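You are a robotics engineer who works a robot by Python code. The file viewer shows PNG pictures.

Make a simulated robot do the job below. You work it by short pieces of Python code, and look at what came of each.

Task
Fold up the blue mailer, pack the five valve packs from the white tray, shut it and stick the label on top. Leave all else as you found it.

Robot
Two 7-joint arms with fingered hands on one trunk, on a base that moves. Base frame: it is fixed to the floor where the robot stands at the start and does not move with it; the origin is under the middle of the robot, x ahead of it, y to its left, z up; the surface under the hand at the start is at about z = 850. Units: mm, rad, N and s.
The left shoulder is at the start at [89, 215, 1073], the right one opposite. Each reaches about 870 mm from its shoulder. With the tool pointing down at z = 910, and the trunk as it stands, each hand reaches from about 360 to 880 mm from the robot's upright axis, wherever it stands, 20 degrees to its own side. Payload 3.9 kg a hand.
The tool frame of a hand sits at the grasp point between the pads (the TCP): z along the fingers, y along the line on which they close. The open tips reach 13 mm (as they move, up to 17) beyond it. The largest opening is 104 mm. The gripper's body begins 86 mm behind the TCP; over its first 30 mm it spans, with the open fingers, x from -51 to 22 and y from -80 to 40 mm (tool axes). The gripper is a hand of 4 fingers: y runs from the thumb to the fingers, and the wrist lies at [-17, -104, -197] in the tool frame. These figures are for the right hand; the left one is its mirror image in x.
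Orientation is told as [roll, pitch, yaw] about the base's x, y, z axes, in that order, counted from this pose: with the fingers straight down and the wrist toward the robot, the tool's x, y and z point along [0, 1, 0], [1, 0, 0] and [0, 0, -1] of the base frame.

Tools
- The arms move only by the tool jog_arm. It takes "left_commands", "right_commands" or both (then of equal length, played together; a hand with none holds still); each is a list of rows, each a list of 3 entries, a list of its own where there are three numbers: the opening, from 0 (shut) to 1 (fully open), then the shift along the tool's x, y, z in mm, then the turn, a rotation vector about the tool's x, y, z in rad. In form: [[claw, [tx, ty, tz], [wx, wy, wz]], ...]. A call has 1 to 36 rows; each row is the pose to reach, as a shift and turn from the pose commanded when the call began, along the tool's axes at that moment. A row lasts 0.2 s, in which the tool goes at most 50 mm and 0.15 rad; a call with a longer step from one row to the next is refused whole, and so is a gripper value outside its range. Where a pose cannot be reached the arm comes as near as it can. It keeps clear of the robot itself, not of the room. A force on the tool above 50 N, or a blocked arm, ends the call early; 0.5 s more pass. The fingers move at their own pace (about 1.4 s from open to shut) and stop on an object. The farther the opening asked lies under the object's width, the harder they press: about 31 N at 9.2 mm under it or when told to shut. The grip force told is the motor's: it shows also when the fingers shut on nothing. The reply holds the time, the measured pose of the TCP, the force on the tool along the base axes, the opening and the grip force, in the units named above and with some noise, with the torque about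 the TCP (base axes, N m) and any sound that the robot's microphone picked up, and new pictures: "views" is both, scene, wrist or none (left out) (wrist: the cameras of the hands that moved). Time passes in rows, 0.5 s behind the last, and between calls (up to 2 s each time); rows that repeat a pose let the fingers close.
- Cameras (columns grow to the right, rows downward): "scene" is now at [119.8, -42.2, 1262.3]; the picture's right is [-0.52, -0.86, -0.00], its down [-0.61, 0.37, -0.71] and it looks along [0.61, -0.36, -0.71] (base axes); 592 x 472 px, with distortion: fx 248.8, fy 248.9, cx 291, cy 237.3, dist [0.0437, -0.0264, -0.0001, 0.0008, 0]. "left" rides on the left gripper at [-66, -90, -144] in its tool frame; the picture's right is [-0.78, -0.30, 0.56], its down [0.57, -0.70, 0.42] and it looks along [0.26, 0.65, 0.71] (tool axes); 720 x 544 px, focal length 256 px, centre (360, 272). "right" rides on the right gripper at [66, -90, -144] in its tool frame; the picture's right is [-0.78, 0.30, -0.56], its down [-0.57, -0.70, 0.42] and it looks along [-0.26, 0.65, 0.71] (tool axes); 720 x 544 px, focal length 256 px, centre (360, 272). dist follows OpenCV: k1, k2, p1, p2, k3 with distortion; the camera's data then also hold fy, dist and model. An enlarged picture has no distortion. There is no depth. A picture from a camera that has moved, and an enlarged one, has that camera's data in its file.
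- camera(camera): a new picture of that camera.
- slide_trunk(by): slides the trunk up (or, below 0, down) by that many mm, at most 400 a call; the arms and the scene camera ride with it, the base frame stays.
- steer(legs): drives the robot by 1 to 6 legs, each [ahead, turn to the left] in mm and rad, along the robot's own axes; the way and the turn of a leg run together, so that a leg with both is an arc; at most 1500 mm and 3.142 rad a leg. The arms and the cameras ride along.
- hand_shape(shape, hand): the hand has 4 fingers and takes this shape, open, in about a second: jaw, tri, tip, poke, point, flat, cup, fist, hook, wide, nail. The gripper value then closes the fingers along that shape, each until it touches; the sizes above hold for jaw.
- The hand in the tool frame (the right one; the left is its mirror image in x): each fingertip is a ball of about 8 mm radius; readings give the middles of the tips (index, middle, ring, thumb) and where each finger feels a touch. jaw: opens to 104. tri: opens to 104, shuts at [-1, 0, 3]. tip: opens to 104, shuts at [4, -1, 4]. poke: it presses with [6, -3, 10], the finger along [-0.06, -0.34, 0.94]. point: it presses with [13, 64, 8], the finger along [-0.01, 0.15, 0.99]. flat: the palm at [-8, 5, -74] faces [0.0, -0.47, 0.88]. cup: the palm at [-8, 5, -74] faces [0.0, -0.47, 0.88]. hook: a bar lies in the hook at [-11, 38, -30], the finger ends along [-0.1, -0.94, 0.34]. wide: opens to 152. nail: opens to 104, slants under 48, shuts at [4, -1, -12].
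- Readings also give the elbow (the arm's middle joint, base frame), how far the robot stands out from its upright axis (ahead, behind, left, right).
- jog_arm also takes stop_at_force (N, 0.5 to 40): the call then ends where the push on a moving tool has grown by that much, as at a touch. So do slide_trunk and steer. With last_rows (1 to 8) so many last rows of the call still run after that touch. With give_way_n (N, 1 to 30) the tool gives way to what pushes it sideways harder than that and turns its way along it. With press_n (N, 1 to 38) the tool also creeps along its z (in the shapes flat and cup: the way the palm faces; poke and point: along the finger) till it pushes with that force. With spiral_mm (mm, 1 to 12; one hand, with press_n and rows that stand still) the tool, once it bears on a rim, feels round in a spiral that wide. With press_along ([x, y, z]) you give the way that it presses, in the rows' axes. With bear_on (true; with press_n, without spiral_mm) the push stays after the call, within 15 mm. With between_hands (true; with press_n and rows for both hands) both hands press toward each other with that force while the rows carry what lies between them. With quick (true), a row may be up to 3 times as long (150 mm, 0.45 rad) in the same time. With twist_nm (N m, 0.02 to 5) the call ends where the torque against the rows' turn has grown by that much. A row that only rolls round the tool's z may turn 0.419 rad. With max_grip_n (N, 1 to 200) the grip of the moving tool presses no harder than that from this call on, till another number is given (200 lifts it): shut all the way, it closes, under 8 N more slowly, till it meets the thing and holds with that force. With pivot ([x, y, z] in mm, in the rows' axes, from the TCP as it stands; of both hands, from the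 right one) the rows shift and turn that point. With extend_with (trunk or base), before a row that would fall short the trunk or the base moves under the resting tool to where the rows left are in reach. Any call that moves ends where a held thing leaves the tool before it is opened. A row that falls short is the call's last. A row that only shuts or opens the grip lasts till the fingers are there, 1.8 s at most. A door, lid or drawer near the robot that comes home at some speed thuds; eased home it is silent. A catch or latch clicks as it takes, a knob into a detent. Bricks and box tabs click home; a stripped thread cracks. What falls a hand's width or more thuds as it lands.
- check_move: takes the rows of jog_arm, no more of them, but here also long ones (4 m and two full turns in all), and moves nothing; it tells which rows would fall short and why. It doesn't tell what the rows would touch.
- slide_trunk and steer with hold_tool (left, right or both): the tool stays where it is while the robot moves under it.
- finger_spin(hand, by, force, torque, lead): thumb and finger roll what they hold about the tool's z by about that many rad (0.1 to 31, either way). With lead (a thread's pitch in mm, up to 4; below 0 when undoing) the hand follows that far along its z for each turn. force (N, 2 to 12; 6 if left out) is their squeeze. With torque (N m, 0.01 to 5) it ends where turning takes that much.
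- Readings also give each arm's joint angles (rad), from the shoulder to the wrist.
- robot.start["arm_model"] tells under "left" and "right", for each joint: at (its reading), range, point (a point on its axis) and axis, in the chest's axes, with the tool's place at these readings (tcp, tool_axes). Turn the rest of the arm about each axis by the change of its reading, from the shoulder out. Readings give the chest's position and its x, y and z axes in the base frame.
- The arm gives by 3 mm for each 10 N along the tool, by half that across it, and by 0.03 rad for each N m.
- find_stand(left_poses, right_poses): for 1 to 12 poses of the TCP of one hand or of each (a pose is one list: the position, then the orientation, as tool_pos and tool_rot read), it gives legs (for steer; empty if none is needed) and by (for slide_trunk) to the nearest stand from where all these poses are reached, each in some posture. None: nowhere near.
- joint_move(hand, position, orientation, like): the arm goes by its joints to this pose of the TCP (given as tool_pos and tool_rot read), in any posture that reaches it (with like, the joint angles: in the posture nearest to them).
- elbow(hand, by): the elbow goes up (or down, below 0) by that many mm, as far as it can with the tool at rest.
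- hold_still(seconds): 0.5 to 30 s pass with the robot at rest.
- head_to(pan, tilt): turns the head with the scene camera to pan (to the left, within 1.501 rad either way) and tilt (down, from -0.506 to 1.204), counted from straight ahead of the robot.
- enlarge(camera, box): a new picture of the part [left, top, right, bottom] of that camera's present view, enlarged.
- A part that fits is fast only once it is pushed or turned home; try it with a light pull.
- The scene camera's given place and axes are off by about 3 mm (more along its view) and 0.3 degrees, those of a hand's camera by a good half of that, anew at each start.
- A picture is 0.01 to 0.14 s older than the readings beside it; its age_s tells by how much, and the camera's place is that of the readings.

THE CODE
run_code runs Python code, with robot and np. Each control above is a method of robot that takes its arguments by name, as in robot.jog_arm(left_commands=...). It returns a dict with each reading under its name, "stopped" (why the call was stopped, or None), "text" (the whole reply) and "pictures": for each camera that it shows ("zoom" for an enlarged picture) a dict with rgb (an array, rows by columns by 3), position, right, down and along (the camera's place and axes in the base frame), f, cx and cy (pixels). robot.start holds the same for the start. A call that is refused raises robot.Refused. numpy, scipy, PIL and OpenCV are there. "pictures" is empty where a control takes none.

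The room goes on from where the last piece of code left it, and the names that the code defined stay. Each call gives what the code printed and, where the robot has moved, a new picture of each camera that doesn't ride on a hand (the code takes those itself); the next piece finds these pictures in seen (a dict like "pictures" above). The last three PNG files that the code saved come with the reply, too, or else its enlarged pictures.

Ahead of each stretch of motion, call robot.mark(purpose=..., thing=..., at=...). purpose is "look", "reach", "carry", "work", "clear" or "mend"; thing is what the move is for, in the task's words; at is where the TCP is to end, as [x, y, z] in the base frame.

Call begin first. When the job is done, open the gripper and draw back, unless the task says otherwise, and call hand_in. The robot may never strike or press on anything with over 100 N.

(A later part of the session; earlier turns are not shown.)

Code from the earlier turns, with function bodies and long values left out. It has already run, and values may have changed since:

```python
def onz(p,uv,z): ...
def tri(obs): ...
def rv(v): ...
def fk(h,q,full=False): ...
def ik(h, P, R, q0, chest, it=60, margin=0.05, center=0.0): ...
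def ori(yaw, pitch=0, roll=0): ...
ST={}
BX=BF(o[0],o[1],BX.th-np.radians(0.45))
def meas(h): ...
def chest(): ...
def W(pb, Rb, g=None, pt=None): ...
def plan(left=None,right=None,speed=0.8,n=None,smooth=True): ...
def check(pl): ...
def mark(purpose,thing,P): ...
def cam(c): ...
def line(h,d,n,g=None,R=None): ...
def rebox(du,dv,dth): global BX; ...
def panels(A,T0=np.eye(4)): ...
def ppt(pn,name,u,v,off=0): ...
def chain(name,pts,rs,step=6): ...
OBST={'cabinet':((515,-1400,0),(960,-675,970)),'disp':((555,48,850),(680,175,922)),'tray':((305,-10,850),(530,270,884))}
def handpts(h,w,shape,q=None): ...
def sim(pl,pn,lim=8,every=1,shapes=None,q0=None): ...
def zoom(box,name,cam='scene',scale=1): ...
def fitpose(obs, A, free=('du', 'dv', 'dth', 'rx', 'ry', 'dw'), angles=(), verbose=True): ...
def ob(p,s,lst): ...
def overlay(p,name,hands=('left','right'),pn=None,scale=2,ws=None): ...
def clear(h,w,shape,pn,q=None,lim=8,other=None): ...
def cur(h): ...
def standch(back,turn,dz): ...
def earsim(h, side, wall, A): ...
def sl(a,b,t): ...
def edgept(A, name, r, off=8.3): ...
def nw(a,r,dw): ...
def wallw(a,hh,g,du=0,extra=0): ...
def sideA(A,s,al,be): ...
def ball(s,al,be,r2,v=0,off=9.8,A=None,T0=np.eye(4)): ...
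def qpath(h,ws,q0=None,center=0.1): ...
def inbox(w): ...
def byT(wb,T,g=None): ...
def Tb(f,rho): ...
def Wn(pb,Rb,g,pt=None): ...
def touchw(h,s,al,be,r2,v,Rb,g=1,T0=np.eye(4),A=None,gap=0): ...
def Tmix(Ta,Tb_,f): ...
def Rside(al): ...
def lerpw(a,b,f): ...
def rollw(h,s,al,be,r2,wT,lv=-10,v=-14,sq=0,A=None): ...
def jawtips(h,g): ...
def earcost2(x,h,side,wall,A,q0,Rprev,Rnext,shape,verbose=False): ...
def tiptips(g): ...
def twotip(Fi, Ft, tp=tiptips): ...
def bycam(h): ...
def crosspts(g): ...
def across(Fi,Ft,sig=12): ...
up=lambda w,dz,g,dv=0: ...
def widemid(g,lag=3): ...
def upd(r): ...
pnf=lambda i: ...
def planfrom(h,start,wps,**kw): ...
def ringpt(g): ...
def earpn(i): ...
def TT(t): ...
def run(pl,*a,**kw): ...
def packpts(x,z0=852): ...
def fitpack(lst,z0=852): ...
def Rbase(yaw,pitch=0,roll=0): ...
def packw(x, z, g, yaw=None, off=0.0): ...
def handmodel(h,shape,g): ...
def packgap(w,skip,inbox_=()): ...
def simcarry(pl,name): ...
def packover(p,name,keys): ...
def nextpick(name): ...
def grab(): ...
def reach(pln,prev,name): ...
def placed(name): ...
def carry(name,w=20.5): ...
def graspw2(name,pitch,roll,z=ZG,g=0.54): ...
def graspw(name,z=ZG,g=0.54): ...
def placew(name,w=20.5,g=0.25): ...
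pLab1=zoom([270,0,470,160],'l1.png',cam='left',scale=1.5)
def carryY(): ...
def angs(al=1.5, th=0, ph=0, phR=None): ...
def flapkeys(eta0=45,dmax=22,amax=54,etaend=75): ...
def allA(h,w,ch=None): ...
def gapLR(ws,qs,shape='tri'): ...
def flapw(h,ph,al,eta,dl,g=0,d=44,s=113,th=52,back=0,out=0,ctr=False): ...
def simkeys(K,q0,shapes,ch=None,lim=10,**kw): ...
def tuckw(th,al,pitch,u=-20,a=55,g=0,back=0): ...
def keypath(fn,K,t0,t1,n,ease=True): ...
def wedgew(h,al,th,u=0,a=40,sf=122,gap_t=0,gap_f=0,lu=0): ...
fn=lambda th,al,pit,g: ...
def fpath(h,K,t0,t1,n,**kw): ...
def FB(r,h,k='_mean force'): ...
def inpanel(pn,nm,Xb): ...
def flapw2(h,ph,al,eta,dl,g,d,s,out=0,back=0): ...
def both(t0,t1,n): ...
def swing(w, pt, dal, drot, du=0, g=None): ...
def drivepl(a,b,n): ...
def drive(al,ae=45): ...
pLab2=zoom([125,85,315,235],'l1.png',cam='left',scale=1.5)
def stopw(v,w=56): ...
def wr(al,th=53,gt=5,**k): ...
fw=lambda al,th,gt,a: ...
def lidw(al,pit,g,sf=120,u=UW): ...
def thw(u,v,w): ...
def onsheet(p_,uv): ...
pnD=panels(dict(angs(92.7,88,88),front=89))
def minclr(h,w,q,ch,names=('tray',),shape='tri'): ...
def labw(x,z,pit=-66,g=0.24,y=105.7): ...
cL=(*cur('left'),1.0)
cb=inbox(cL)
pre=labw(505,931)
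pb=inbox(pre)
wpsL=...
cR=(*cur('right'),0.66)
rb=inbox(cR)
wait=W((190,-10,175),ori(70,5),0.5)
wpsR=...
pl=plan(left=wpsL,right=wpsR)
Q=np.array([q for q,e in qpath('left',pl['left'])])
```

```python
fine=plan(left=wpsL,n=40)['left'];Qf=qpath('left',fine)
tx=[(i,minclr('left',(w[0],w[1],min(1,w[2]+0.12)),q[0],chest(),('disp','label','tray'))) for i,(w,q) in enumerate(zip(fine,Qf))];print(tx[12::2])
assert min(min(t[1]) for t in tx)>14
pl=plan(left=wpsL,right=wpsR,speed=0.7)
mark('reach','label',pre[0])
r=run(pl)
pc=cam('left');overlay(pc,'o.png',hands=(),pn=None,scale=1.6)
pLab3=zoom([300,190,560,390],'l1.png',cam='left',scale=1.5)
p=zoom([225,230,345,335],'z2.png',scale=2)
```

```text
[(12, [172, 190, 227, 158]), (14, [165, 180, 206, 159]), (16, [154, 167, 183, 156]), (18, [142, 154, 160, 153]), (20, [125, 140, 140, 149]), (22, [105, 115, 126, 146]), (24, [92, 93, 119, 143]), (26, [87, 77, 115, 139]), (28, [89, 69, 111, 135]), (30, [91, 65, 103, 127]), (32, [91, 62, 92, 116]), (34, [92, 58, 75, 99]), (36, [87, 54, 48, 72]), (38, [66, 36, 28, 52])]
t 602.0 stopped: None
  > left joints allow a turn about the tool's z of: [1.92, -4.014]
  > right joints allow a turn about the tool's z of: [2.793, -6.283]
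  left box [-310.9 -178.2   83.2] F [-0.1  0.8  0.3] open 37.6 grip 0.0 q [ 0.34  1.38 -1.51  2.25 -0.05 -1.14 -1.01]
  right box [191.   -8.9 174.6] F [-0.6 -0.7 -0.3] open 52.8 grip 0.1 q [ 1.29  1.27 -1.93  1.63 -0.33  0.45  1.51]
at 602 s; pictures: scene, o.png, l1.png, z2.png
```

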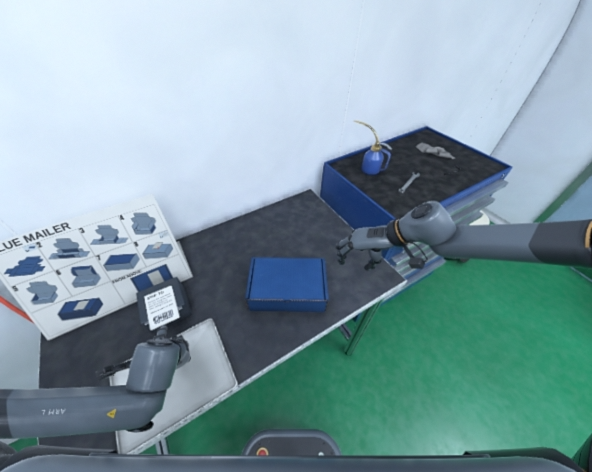

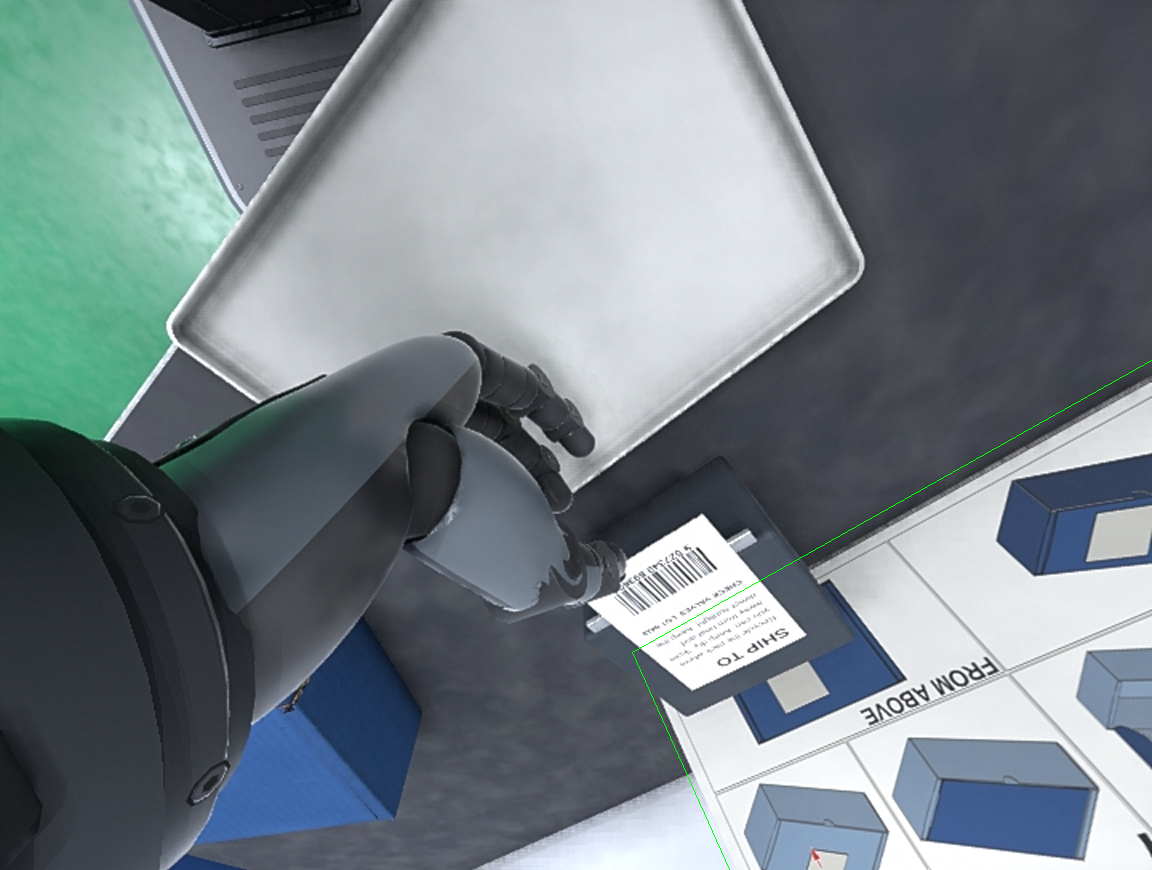

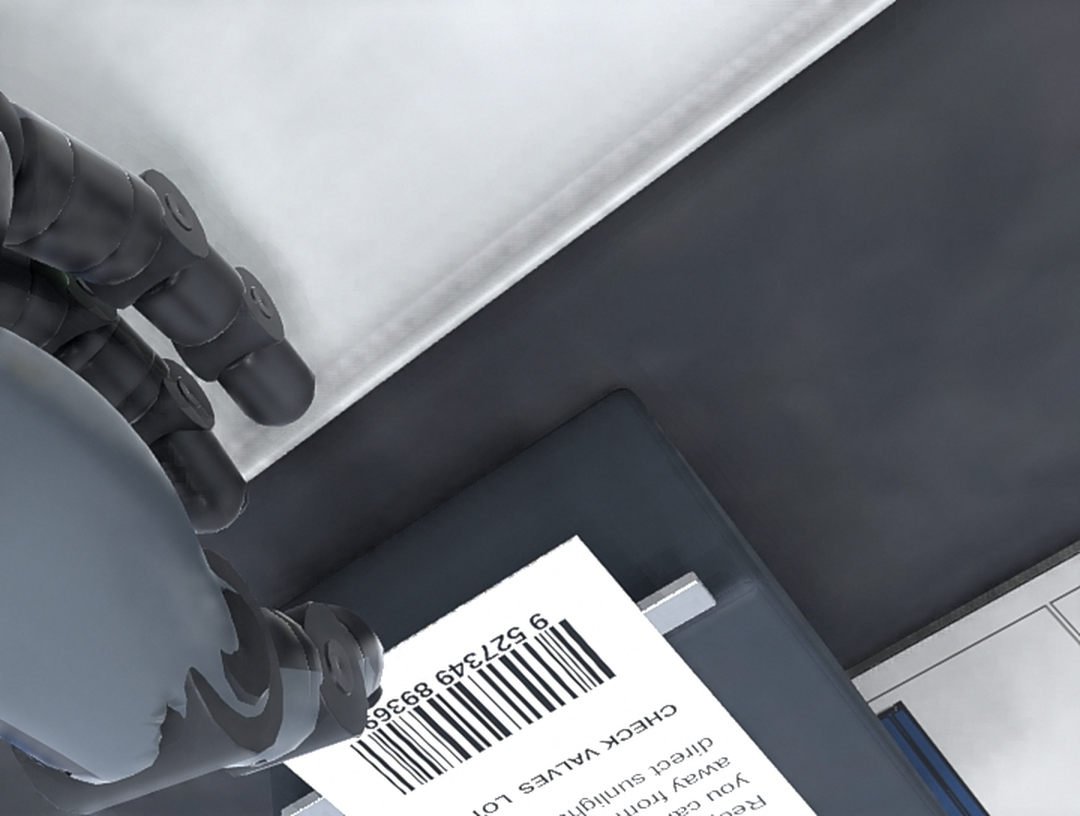

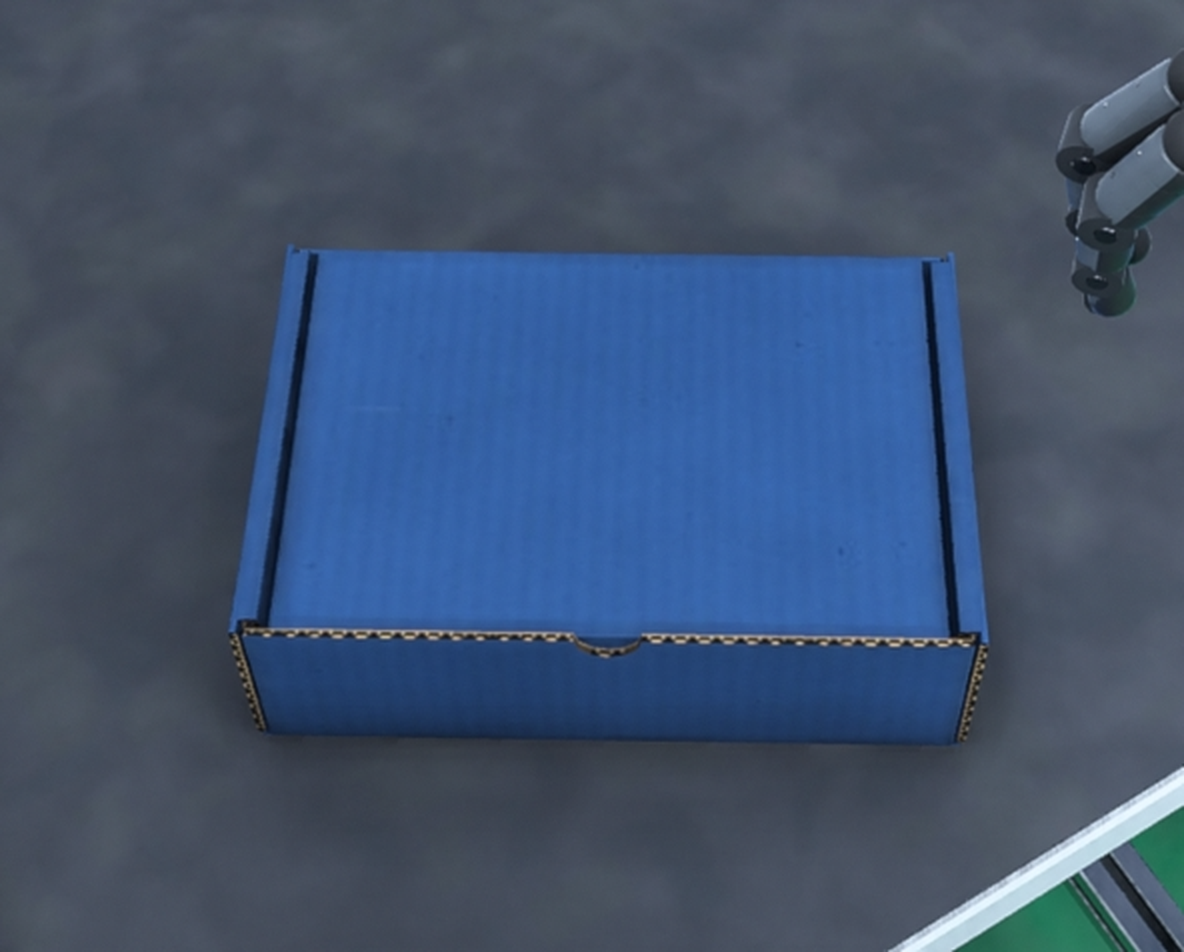

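```python
print(ST['left_fingertips'],ST['left_opening'],ST.get('left_touch'),np.round(meas('left')[0]-cur('left')[0],1))
pLab3=zoom([350,305,520,445],'l1.png',cam='left',scale=1.5)
pc=cam('left');overlay(pc,'o.png',hands=('left',),pn=None,scale=1.6)
```

```text
[[-11.4, 43.3, 4.3], [10.1, 20.1, 3.4], [30.5, -7.0, -54.7], [-0.3, -21.2, 2.8]] 37.6 [[-18.9, 47.9, -21.7], None, None, [-9.4, -37.3, -34.2]] [-0.6 -0.8  0.8]
at 602 s; pictures: l1.png, o.png
```

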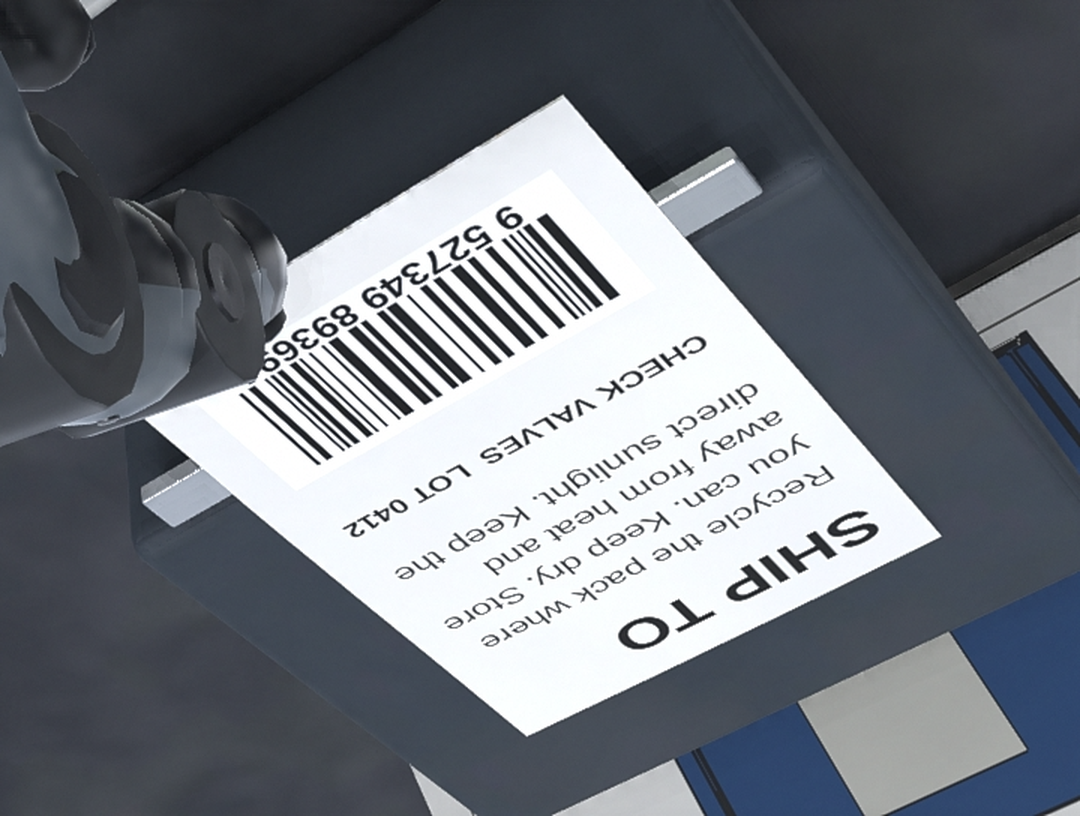

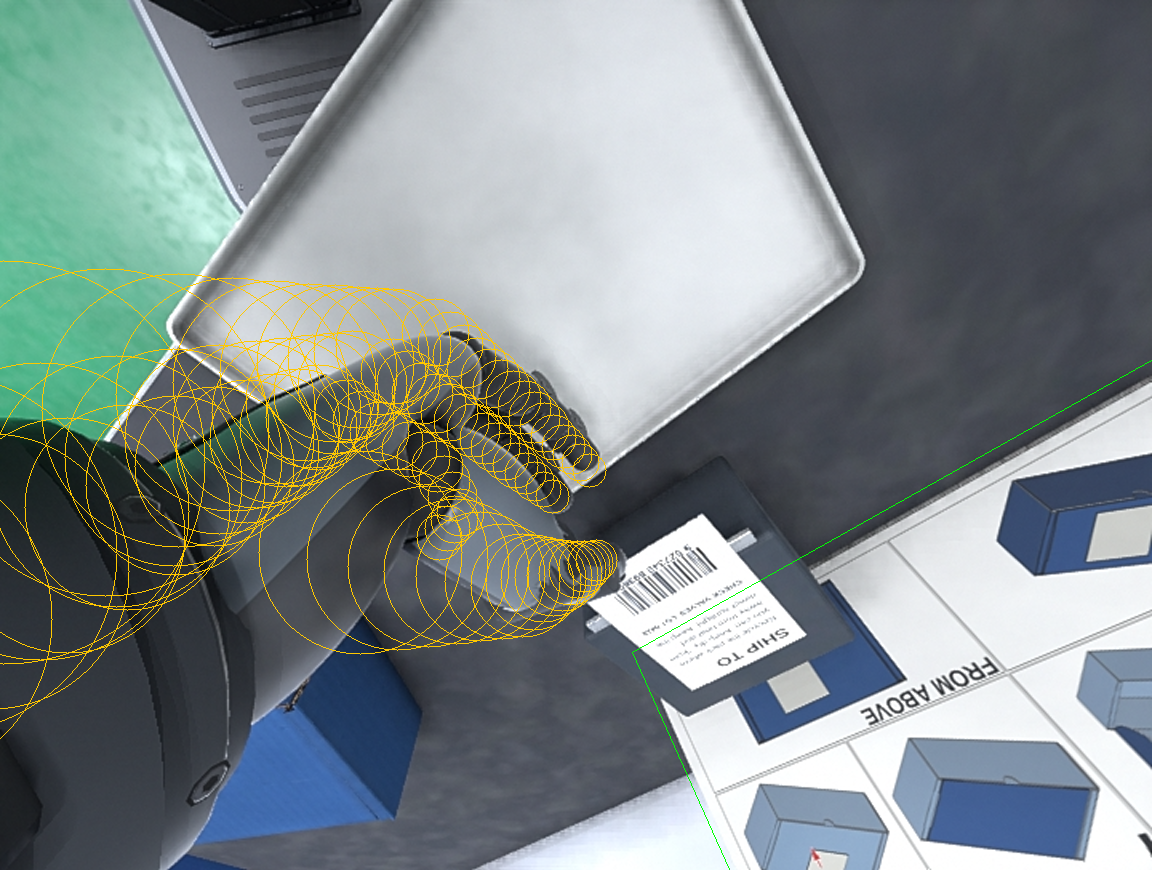

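```python
for k,a,c,d in [('FL',(422,643),(80,140),(563,96)),('BR',(460,130),(867,407),(527,737)),('BL',(210,513),(645,183),(941,536)),('barR',(781,11),(556,485),(142,503)),('barL',(318,681),(190,111),(735,160))]:
    o1=tri([(pLab3,np.array(d)/1.5),(pLab2,np.array(c)/1.5)]);o3=tri([(pLab1,np.array(a)/1.5),(pLab3,np.array(d)/1.5),(pLab2,np.array(c)/1.5)])
    print(k,o1[0].round(1),np.round(o1[1],1),o3[0].round(1),np.round(o3[1],1),onz(pLab3,np.array(d)/1.5,925).round(1))
```

```text
FL [542.9 145.8 924.3] [0.3 0.3] [542.3 144.8 924.9] [1.3 1.2 0.3] [542.7 145.9 925. ]
BR [658.   70.3 925.8] [0.8 0.8] [657.1  69.5 926.2] [1.2 1.4 0.6] [660.9  69.4 925. ]
BL [657.9 147.  925.4] [0.5 0.5] [657.  146.  925.9] [1.2 1.2 0.4] [659.6 146.9 925. ]
barR [567.8  57.4 924.7] [0.6 0.6] [567.1  56.7 925.2] [1.  1.2 0.6] [568.4  57.3 925. ]
barL [567.3 157.9 924.2] [0.6 0.6] [566.8 157.  924.4] [1.2 1.2 0.5] [567.2 158.  925. ]
at 602 s; pictures: none, as the robot has not moved
```

```python
LY=107.6
mark('reach','label',labw(555,926,y=LY)[0])
r=run({'left':[labw(508,931,g=0.33,y=LY),labw(513,931,g=0.33,y=LY),labw(519,931,g=0.33,y=LY),labw(523,931,g=0.33,y=LY)]})
print(r['left_fingertips'])
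```

```text
t 603.5 stopped: None
  > left joints allow a turn about the tool's z of: [1.396, -4.014]
  left box [-322.2 -163.4   82.7] F [-0.2 -0.3  0.4] open 33.6 grip 0.1 q [ 0.36  1.39 -1.49  2.22 -0.01 -1.09 -1.03]
  right box [190.9  -8.9 174.6] F [ 0.5 -0.2  0.4] open 52.8 grip 0.0 q [ 1.29  1.27 -1.93  1.63 -0.33  0.45  1.51]
[[-8.4, 25.1, 4.1], [11.1, 25.1, 4.6], [30.5, -7.0, -54.7], [-0.5, -25.3, 3.2]]
at 603 s; pictures: scene
```

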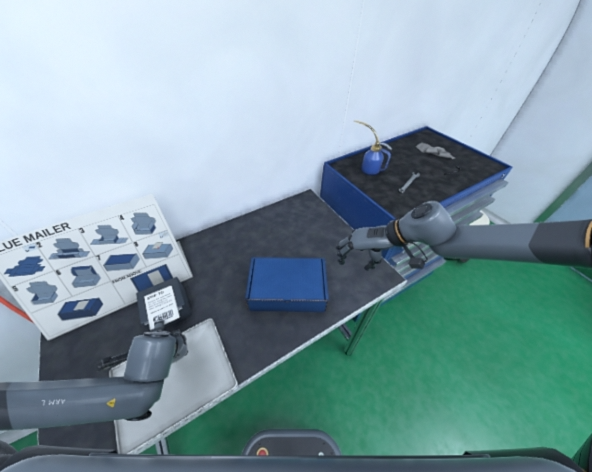

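```python
pl=plan(left=[labw(540,929,g=0.26,y=LY),labw(554.5,927,g=0.2,y=LY)],n=5)
r=run(pl,quiet=True);print(r['stopped'],r['left_force'],np.round(meas('left')[0]-cur('left')[0],1),r.get('left_touch'),r['left_fingertips'])
assert not r['stopped'] and np.linalg.norm(r['left_force'])<4 and not r.get('left_touch')
pz=zoom([300,250,470,410],'l1.png',cam='left',scale=1.5)
r=run(line('left',(0,0,0),1,g=0),max_grip_n=15)
print(r['left_fingertips'])
pz=zoom([300,250,560,460],'l2.png',cam='left',scale=1.5)
```

```text
None [0.2, 0.0, 0.3] [-0.2  0.3 -0.5] None [[-8.8, 17.2, 3.8], [11.7, 17.6, 2.9], [30.5, -7.0, -54.7], [0.2, -16.5, 2.4]]
t 606.9 stopped: None
  > left joints allow a turn about the tool's z of: [1.92, -1.047]
  left box [-337.7 -136.    77.6] F [-1.8 -0.5  1.2] open 0.0 grip 14.3 q [ 0.4   1.38 -1.47  2.15  0.06 -1.04 -1.07]
     left_mean force [0.01, 0.22, 0.41]
     left_touch [[-7.1, -0.9, 2.2], [11.6, 0.8, 0.8], None, [0.2, -2.1, 5.0]]
  right box [190.6  -9.2 174.8] F [-0.1 -0.3 -0.1] open 52.8 grip 0.0 q [ 1.29  1.27 -1.93  1.63 -0.33  0.45  1.51]
     right_mean force [-0.13, -0.06, 0.11]
[[-7.0, 4.2, 4.0], [11.0, 5.0, 2.6], [29.6, -6.8, -61.2], [0.1, -6.5, 3.7]]
at 607 s; pictures: scene, l1.png, l2.png
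```

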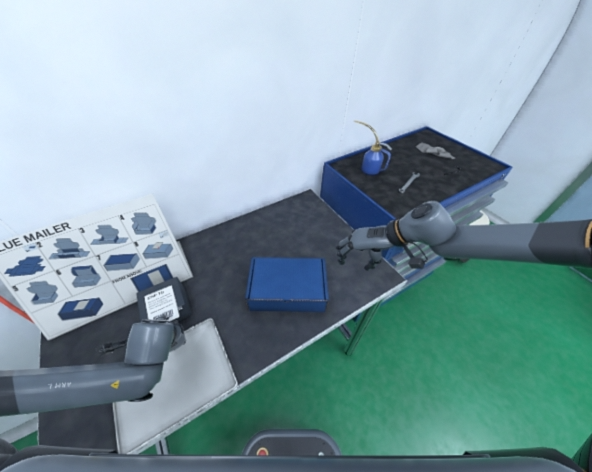

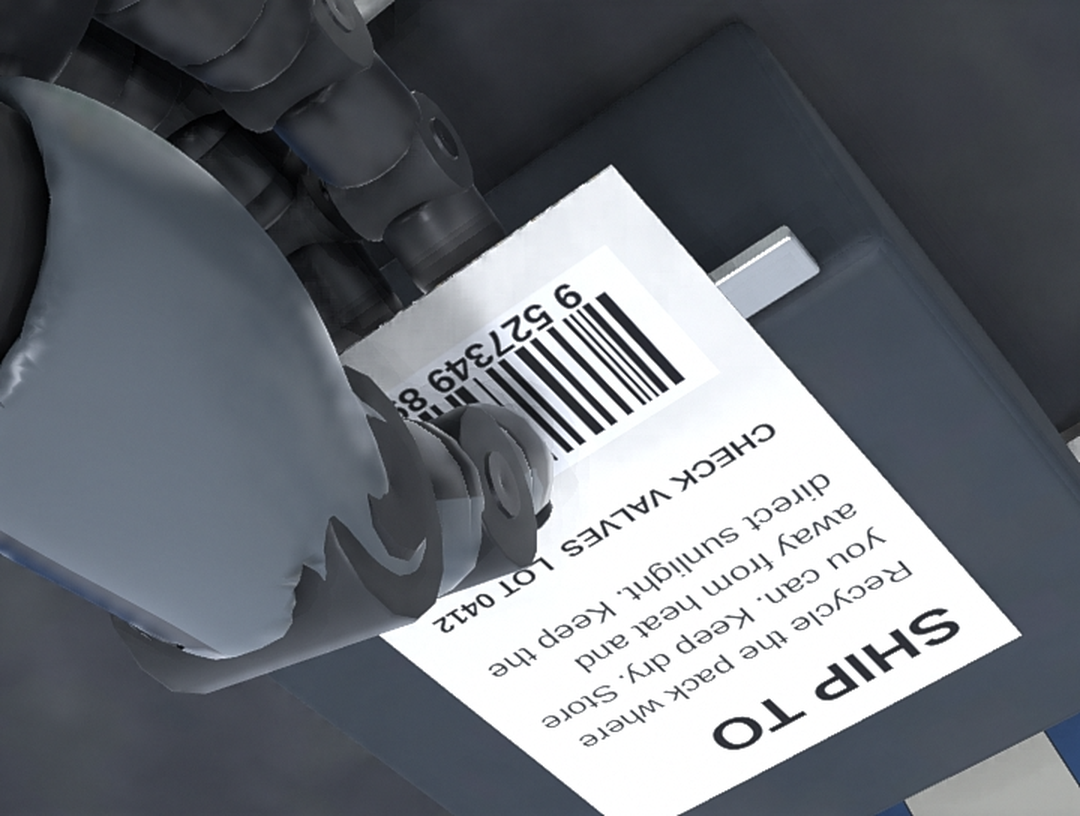

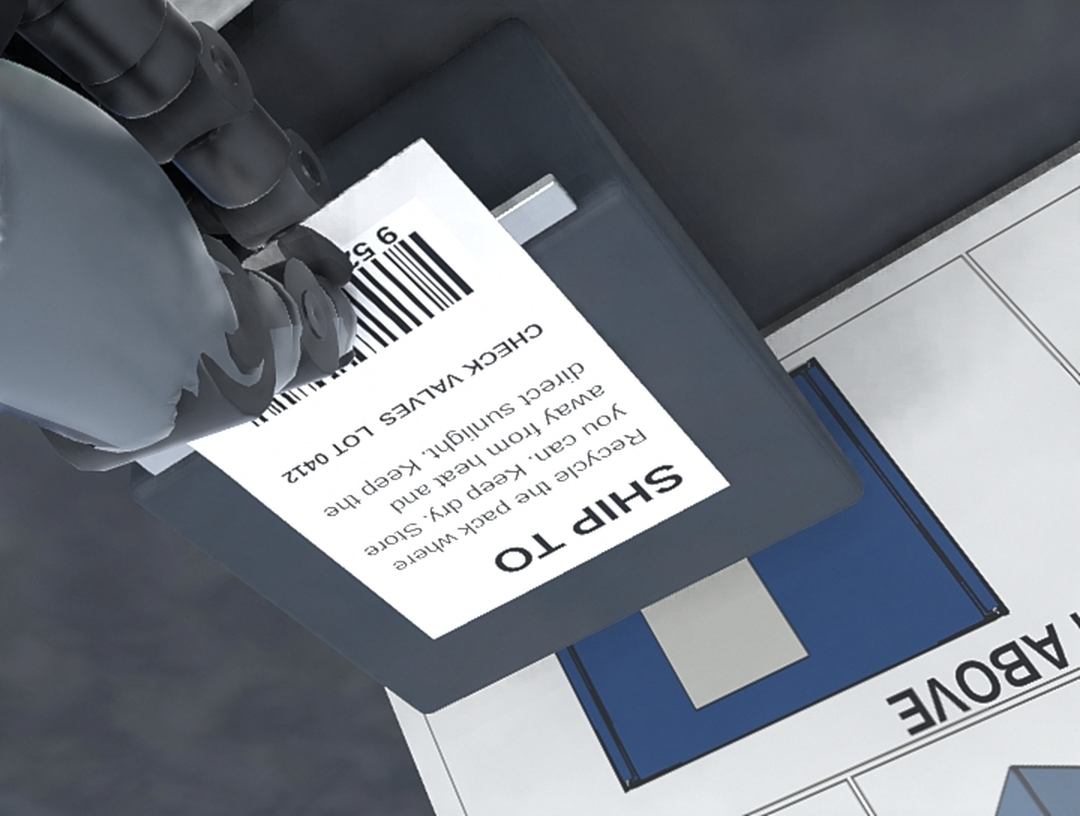

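```python
mark('carry','label',BX.p([21,-46,97]))
pl={'left':[labw(554.5-a,927+b,g=0,y=LY) for a,b in((1,3),(3,7),(6,12),(10,17),(15,23),(20,29))]}
r=run(pl,stop_at_force=9)
print(r.get('left_touch'))
pz=zoom([300,250,560,460],'l2.png',cam='left',scale=1.5)
p=zoom([115,265,215,365],'z2.png',scale=2)
```

```text
t 608.8 stopped: None
  > left joints allow a turn about the tool's z of: [1.92, -4.189]
  left box [-329.  -152.4  106.8] F [ 0.3 -0.2 -0.1] open 0.0 grip 14.9 q [ 0.39  1.45 -1.46  2.28  0.06 -1.1  -1.07]
     left_touch [[-6.9, 0.1, 3.0], [10.6, 0.1, 1.7], None, [0.4, -0.9, 3.3]]
  right box [190.8  -9.  174.7] F [-0.   0.7  0.5] open 52.8 grip 0.0 q [ 1.29  1.27 -1.93  1.63 -0.33  0.45  1.51]
[[-6.9, 0.1, 3.0], [10.6, 0.1, 1.7], None, [0.4, -0.9, 3.3]]
at 609 s; pictures: scene, l2.png, z2.png
```

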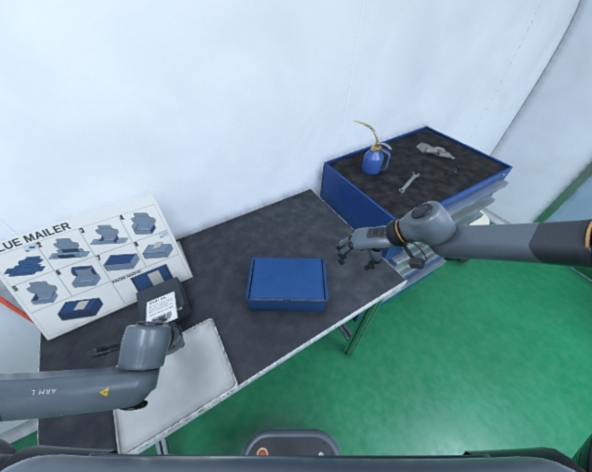

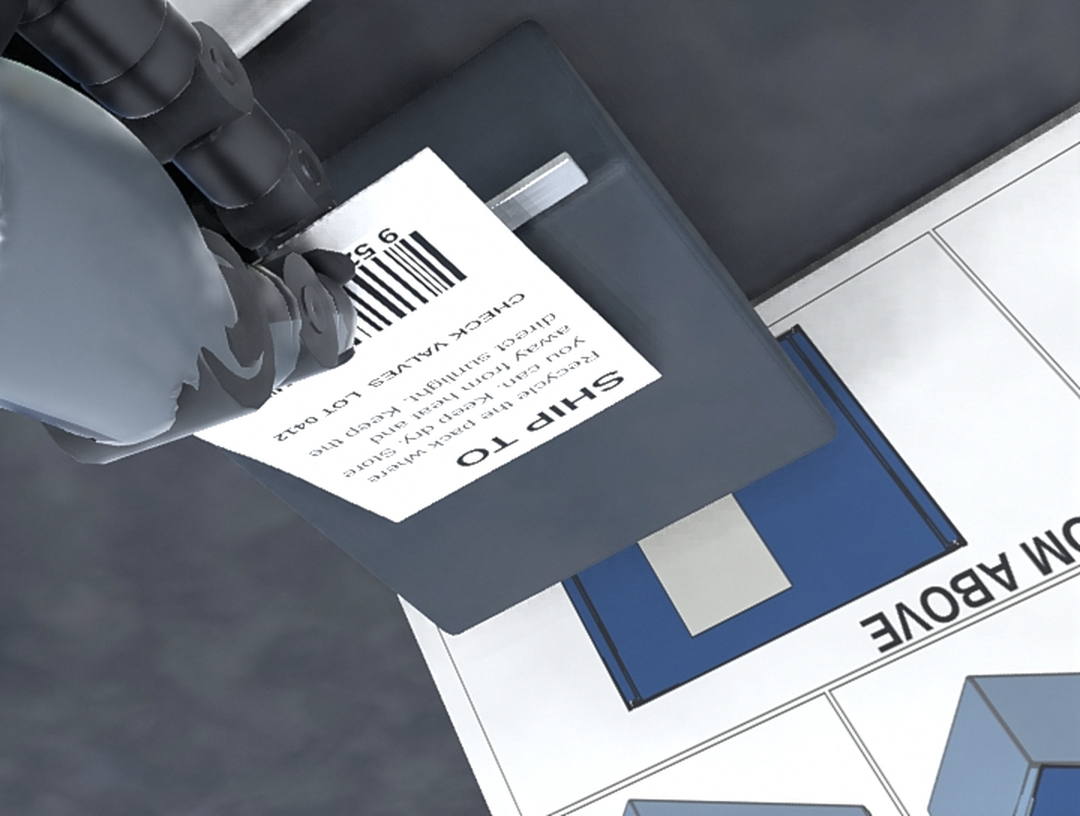

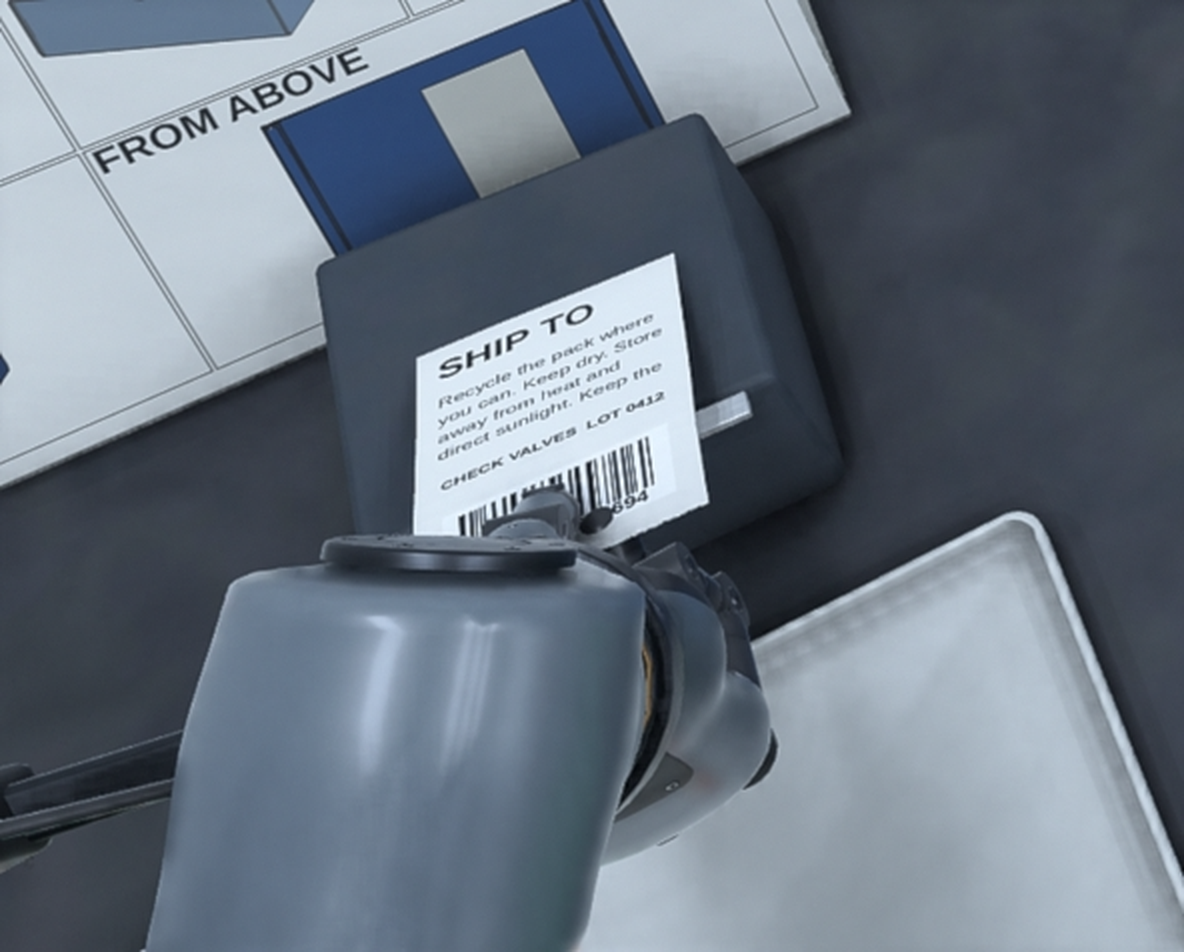

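```python
def lay(u,v,w,pit=-66,yaw=180,g=0): return W((u,v,w),ori(yaw,pit),g,pt=(0,0,3.5))
c=(*cur('left'),0);cb=inbox(c);top=lay(21,-40,190,-72)
wps=[labw(522,1005,pit=-68,g=0,y=LY-6),W((-220,-130,200),sl(cb[1],inbox(top)[1],0.4),0),W((-80,-75,200),sl(cb[1],inbox(top)[1],0.8),0),top]
pl=plan(left=wps,speed=0.6);print(len(pl['left']));sim(pl,pnD,lim=30);check(pl)
mark('carry','label',BX.p([21,-46,97]))
r=run(pl,hold=2)
pz=zoom([300,230,560,440],'l2.png',cam='left',scale=1.5)
p=zoom([235,215,345,335],'z2.png',scale=2)
pr=cam('right');overlay(pr,'r.png',hands=(),pn=None,scale=1.6)
```

```text
17
0 l label/middle0:15 label/index0:15 label/middle1:25 label/index1:25 label/thumb0:29  
16 l   [ 0.62  0.46 -1.29  1.97  0.1  -1.57 -1.66]
rows [17]
every row is in reach
left fingertips at the last pose, as now bent (base frame): [[466.0, -246.0, 1035.0], [456.0, -261.0, 1035.0], [394.0, -249.0, 1066.0], [465.0, -254.0, 1047.0]]
t 612.9 stopped: None
  > left joints allow a turn about the tool's z of: [1.92, -2.443]
  left box [ 23.6 -45.4 190.1] F [ 0.5 -0.2  0.3] open 0.0 grip 14.6 q [ 0.6   0.45 -1.28  1.97  0.08 -1.58 -1.67]
     left_mean force [-0.46, -0.28, -0.38]
     left_touch [[-7.5, -0.8, 3.8], [10.8, 0.3, 2.0], None, [-0.1, -1.0, 3.8]]
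  right box [191.   -9.1 174.8] F [-0.6 -0.4 -0.4] open 52.8 grip 0.0 q [ 1.3   1.27 -1.93  1.63 -0.33  0.45  1.51]
     right_mean force [0.25, 0.06, -0.1]
at 613 s; pictures: scene, l2.png, z2.png, r.png
```

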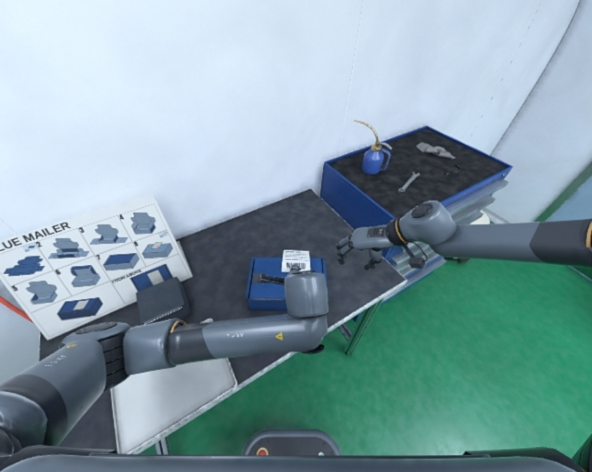

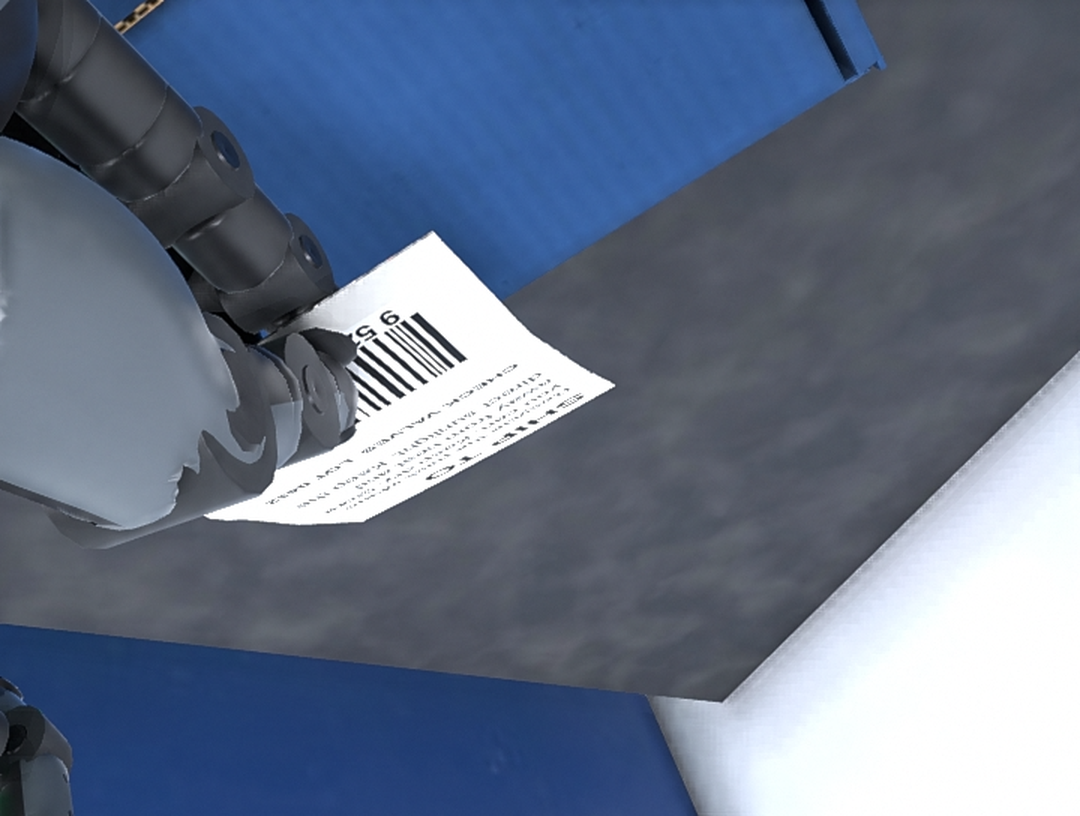

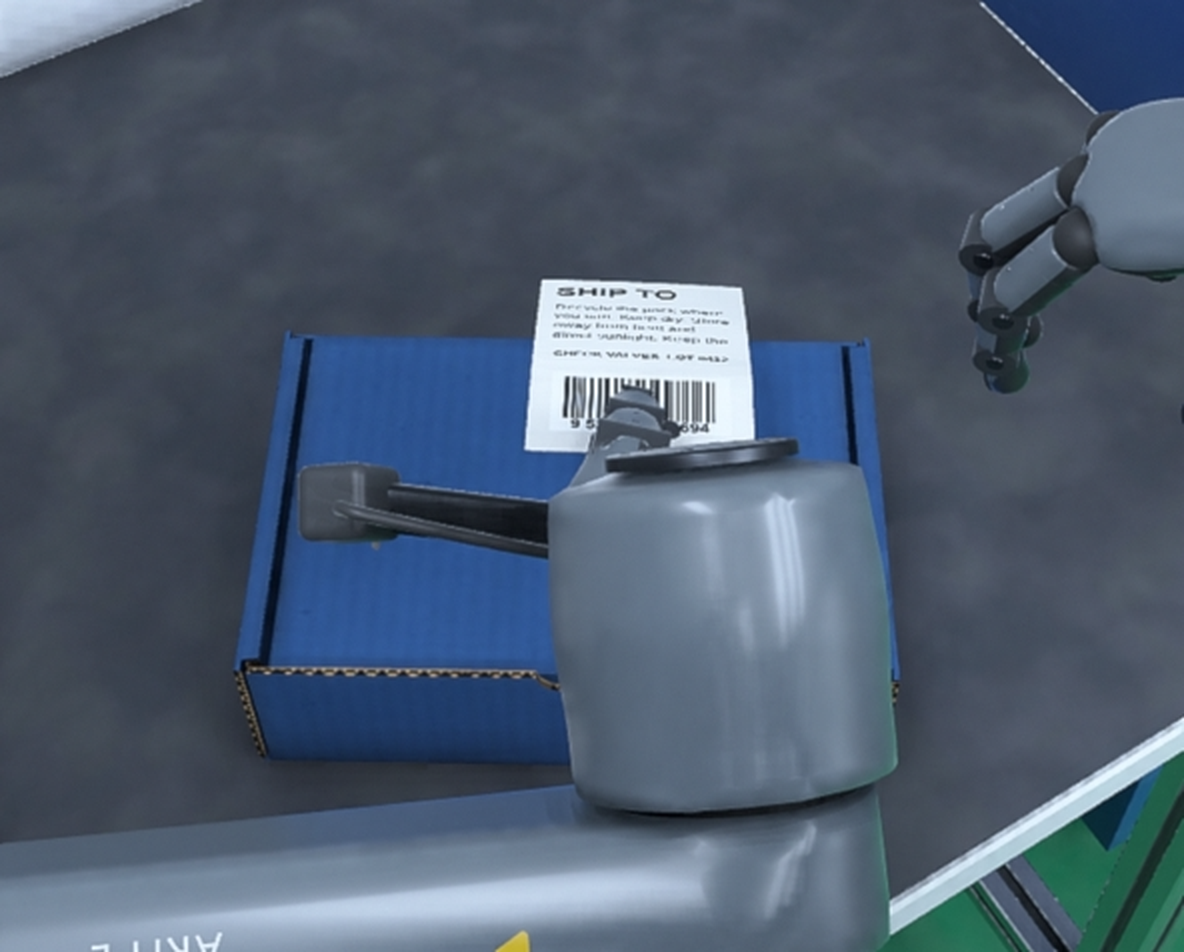

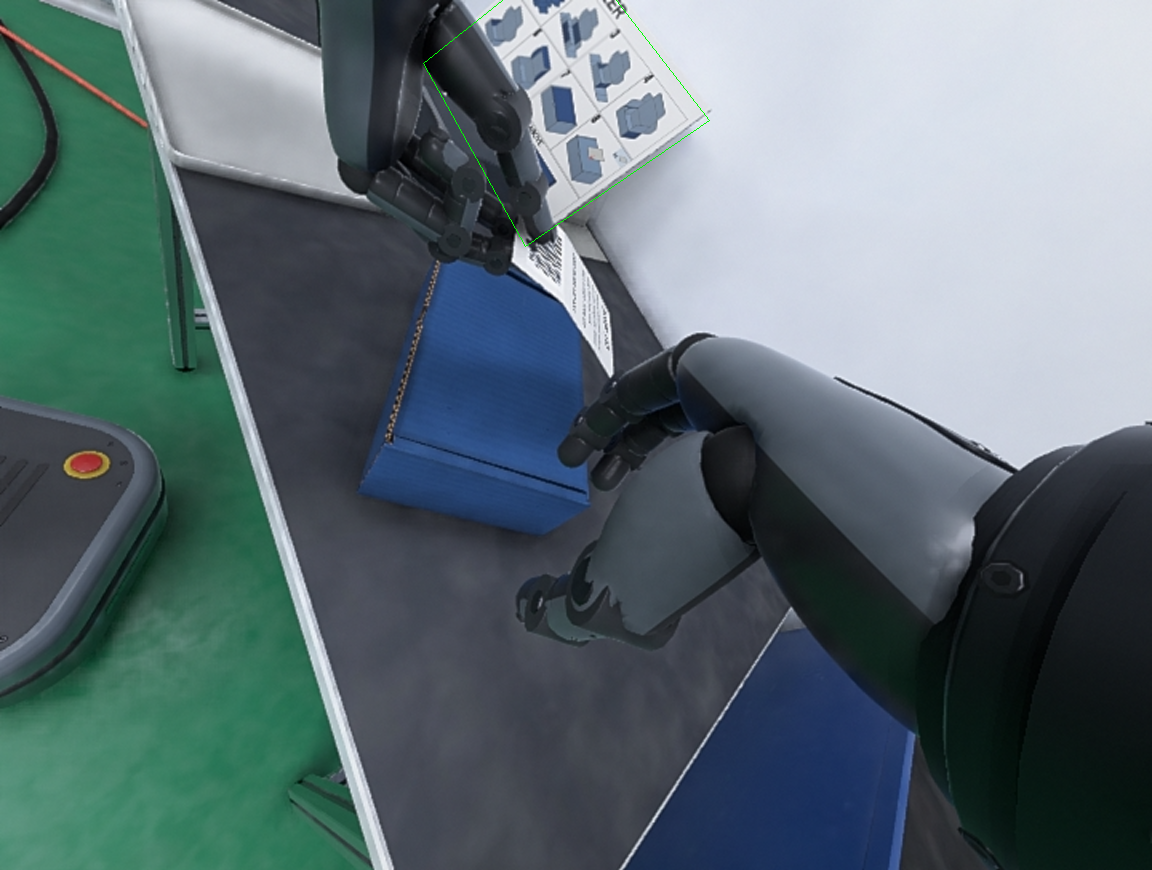

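```python
obs=ob(p,2,[((289,332),'oL',(-197.5,78.5),-1.2),((869,339),'oR',(197.5,78.5),-1.2),((234,668),'oL',(-197.5,-78.5),-1.2),((262,758),'base',(-121.5,-78.5),-1.5),((536,675),'front',(-10.5,-153),0)])
obs+=ob(pz,1.5,[((885,66),'oL',(-197.5,78.5),-1.2)])
obs+=ob(pr,1.6,[((360,491),'base',(121.5,-78.5),-1.5),((543,534),'base',(121.5,78.5),-1.5),((387,442),'oR',(197.5,-78.5),-1.2),((590,506),'oR',(197.5,78.5),-1.2)])
AD=dict(angs(92.7,88,88),front=89)
res,pn=fitpose(obs,AD,free=('du','dv','dth'))
rebox(res['du'],res['dv'],res['dth'])
LC={}
for k,o in dict(FL=[(pz,(433,232),1.5),(p,(524,449),2)],BL=[(pz,(614,384),1.5),(p,(541,279),2)],BR=[(pz,(364,521),1.5),(p,(742,287),2),(pr,(613,378),1.6)],FR=[(pr,(512,264),1.6),(p,(757,458),2)]).items():
    X,rs=tri([(a,np.array(b)/s) for a,b,s in o]);LC[k]=BX.inv(X);print(k,LC[k].round(1),np.round(rs,1))
print(BX.inv(meas('left')[0]+meas('left')[1]@np.array([0,0,3.5])),BX.inv(cur('left')[0]+cur('left')[1]@np.array([0,0,3.5])))
print(ppt(pnD,'lid',0,153,-1.25),ppt(pnD,'lid',0,304,-1.25))
```

```text
{'du': -1.05, 'dv': 3.62, 'dth': -0.87} res [-0.6 -1.5 -0.4 -0.8  0.3 -0.4  1.2  0.5  0.3 -1.2 -0.7 -0.4 -1.1 -0.4
 -2.5 -0.   0.4  0.3  0.9 -1.6]
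BX [ 512.39685582 -254.21996306  850.        ] -29.49
FL [-12.8 -57.8 195.5] [0.8 0.8]
BL [-12.3  46.3 154.5] [0.3 0.3]
BR [ 63.3  44.6 153.3] [1.5 1.6 0.7]
FR [ 65.1 -58.8 192.3] [0.1 0.1]
[ 25.3914459  -45.35275306 189.01637434] [ 22.7097746 -43.2801691 190.       ]
[ 0.         75.5351599  78.73560653] [  0.         -75.29721122  71.62253247]
at 613 s; pictures: none, as the robot has not moved
```

```python
def lidtop(v): return 78.7-0.047*(75.5-v)
yawL=180+0.3
Rnow=inbox(cur('left')+(0,))[1];print(np.degrees(np.arctan2(-Rnow[0,2],Rnow[1,2])))
yaw0=180+np.degrees(np.arctan2(-Rnow[0,2],Rnow[1,2]))
UL=21-(25.8-25.4)-1.5
wpsL=[lay(UL,-35,135,-72,yaw0+0.4),lay(UL,-33,113,-72,yaw0+0.4),lay(UL,-35.5,103,-66,yaw0+0.4),lay(UL,-38,94.5,-58,yaw0+0.4)]
def dab(v,h,u=21,g=0.22): return W((u,v,lidtop(v)+h),ori(84,2),g,pt=(0,0,12.5))
wpsR=[W((95,25,135),ori(78,4),0.3),dab(38,30),dab(38,16)]
pl=plan(left=wpsL,right=wpsR,n=12)
sim(pl,pnD,lim=9);check(pl)
QL=qpath('left',pl['left']);QR=qpath('right',pl['right'])
print([gapLR({'left':pl['left'][i],'right':pl['right'][i]},{'left':QL[i][0],'right':QR[i][0]})[0] for i in range(12)])
print([np.round(BX.inv(w[0])).tolist() for w in pl['left']])
print(np.array([q for q,e in QR])[::3].round(1))
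```

```text
0.8699999999999929
5 l front/middle1:8 front/middle2:8 front/index1:8 front/index2:8  
6 l front/middle1:7 front/middle2:7 front/index1:7 front/index2:7  
7 l front/middle1:6 front/index1:6 front/middle2:7 front/index2:7  
8 l front/middle1:5 front/index1:5 front/middle2:6 front/index2:6  
9 l front/middle1:4 front/index1:4 front/middle2:6 front/index2:6 lid/middle0:8 lid/index0:8  
10 l front/index1:4 front/middle1:4 front/middle2:6 lid/middle0:6 lid/index0:7 front/index2:7 lid/middle1:8  
11 l front/index1:4 front/middle1:4 lid/middle0:6 lid/index0:6 front/middle2:7 front/index2:7 lid/middle1:8  [ 0.81  0.49 -1.46  1.78  0.48 -1.35 -1.55]
11 r   [ 1.07  0.6  -1.49  0.97 -0.9   0.73  1.79]
rows [12, 12]
every row is in reach
left fingertips at the last pose, as now bent (base frame): [[471.0, -245.0, 941.0], [462.0, -261.0, 941.0], [407.0, -253.0, 984.0], [472.0, -253.0, 952.0]]
right fingertips at the last pose, as now bent (base frame): [[547.0, -258.0, 952.0], [564.0, -271.0, 952.0], [554.0, -317.0, 1009.0], [515.0, -320.0, 951.0]]
[101, 97, 86, 76, 66, 60, 51, 46, 46, 50, 49, 49]
[[22.0, -46.0, 186.0], [21.0, -44.0, 175.0], [20.0, -41.0, 159.0], [19.0, -39.0, 142.0], [19.0, -37.0, 126.0], [19.0, -37.0, 111.0], [19.0, -38.0, 107.0], [19.0, -39.0, 104.0], [19.0, -40.0, 101.0], [19.0, -40.0, 98.0], [19.0, -41.0, 97.0], [19.0, -41.0, 96.0]]
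[[ 1.2  1.3 -1.8  1.6 -0.4  0.5  1.6]
 [ 1.1  1.1 -1.7  1.4 -0.6  0.5  1.7]
 [ 1.1  0.9 -1.6  1.2 -0.7  0.6  1.8]
 [ 1.1  0.6 -1.5  1.  -0.9  0.7  1.8]]
at 613 s; pictures: scene
```

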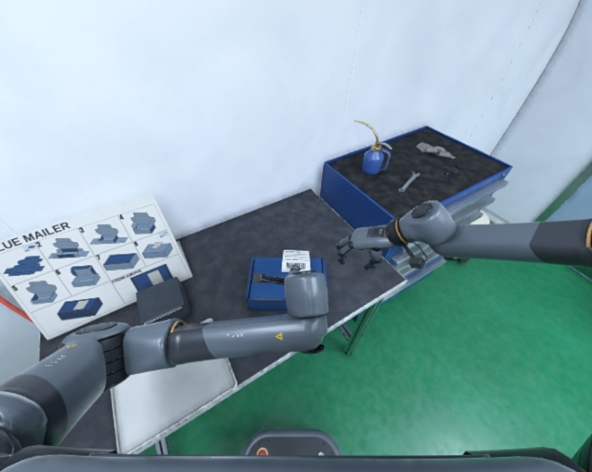

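```python
pl=plan(left=wpsL,right=wpsR,n=15)
mark('carry','label',pl['left'][-1][0])
r=run(pl,hold=1)
for h in('left','right'): print(h,np.round(BX.inv(meas(h)[0])-BX.inv(cur(h)[0]),1))
pz=zoom([300,200,600,450],'l2.png',cam='left',scale=1.5)
p=zoom([235,225,345,325],'z2.png',scale=2)
pr=cam('right');overlay(pr,'r.png',hands=(),pn=None,scale=1.6)
```

```text
t 616.5 stopped: None
  > left joints allow a turn about the tool's z of: [2.618, -2.443]
  > right joints allow a turn about the tool's z of: [1.222, -0.698]
  left box [ 21.5 -39.7  98.1] F [-1.1  0.4  8.1] open 0.0 grip 15.3 q [ 0.6   0.41 -1.25  1.74  0.33 -1.44 -1.75]
     left_touch [[-7.1, -1.3, 3.7], [11.1, 41.6, -23.4], None, [0.0, -2.1, 2.7]]
  right box [ 22.4  37.5 106.3] F [-0.7 -0.   0.9] open 22.2 grip 0.1 q [ 1.31  0.61 -1.97  1.07 -0.28  0.56  1.53]
left [2.3 1.3 1.7]
right [ 1.  -0.5  0.9]
at 616 s; pictures: scene, l2.png, z2.png, r.png
```

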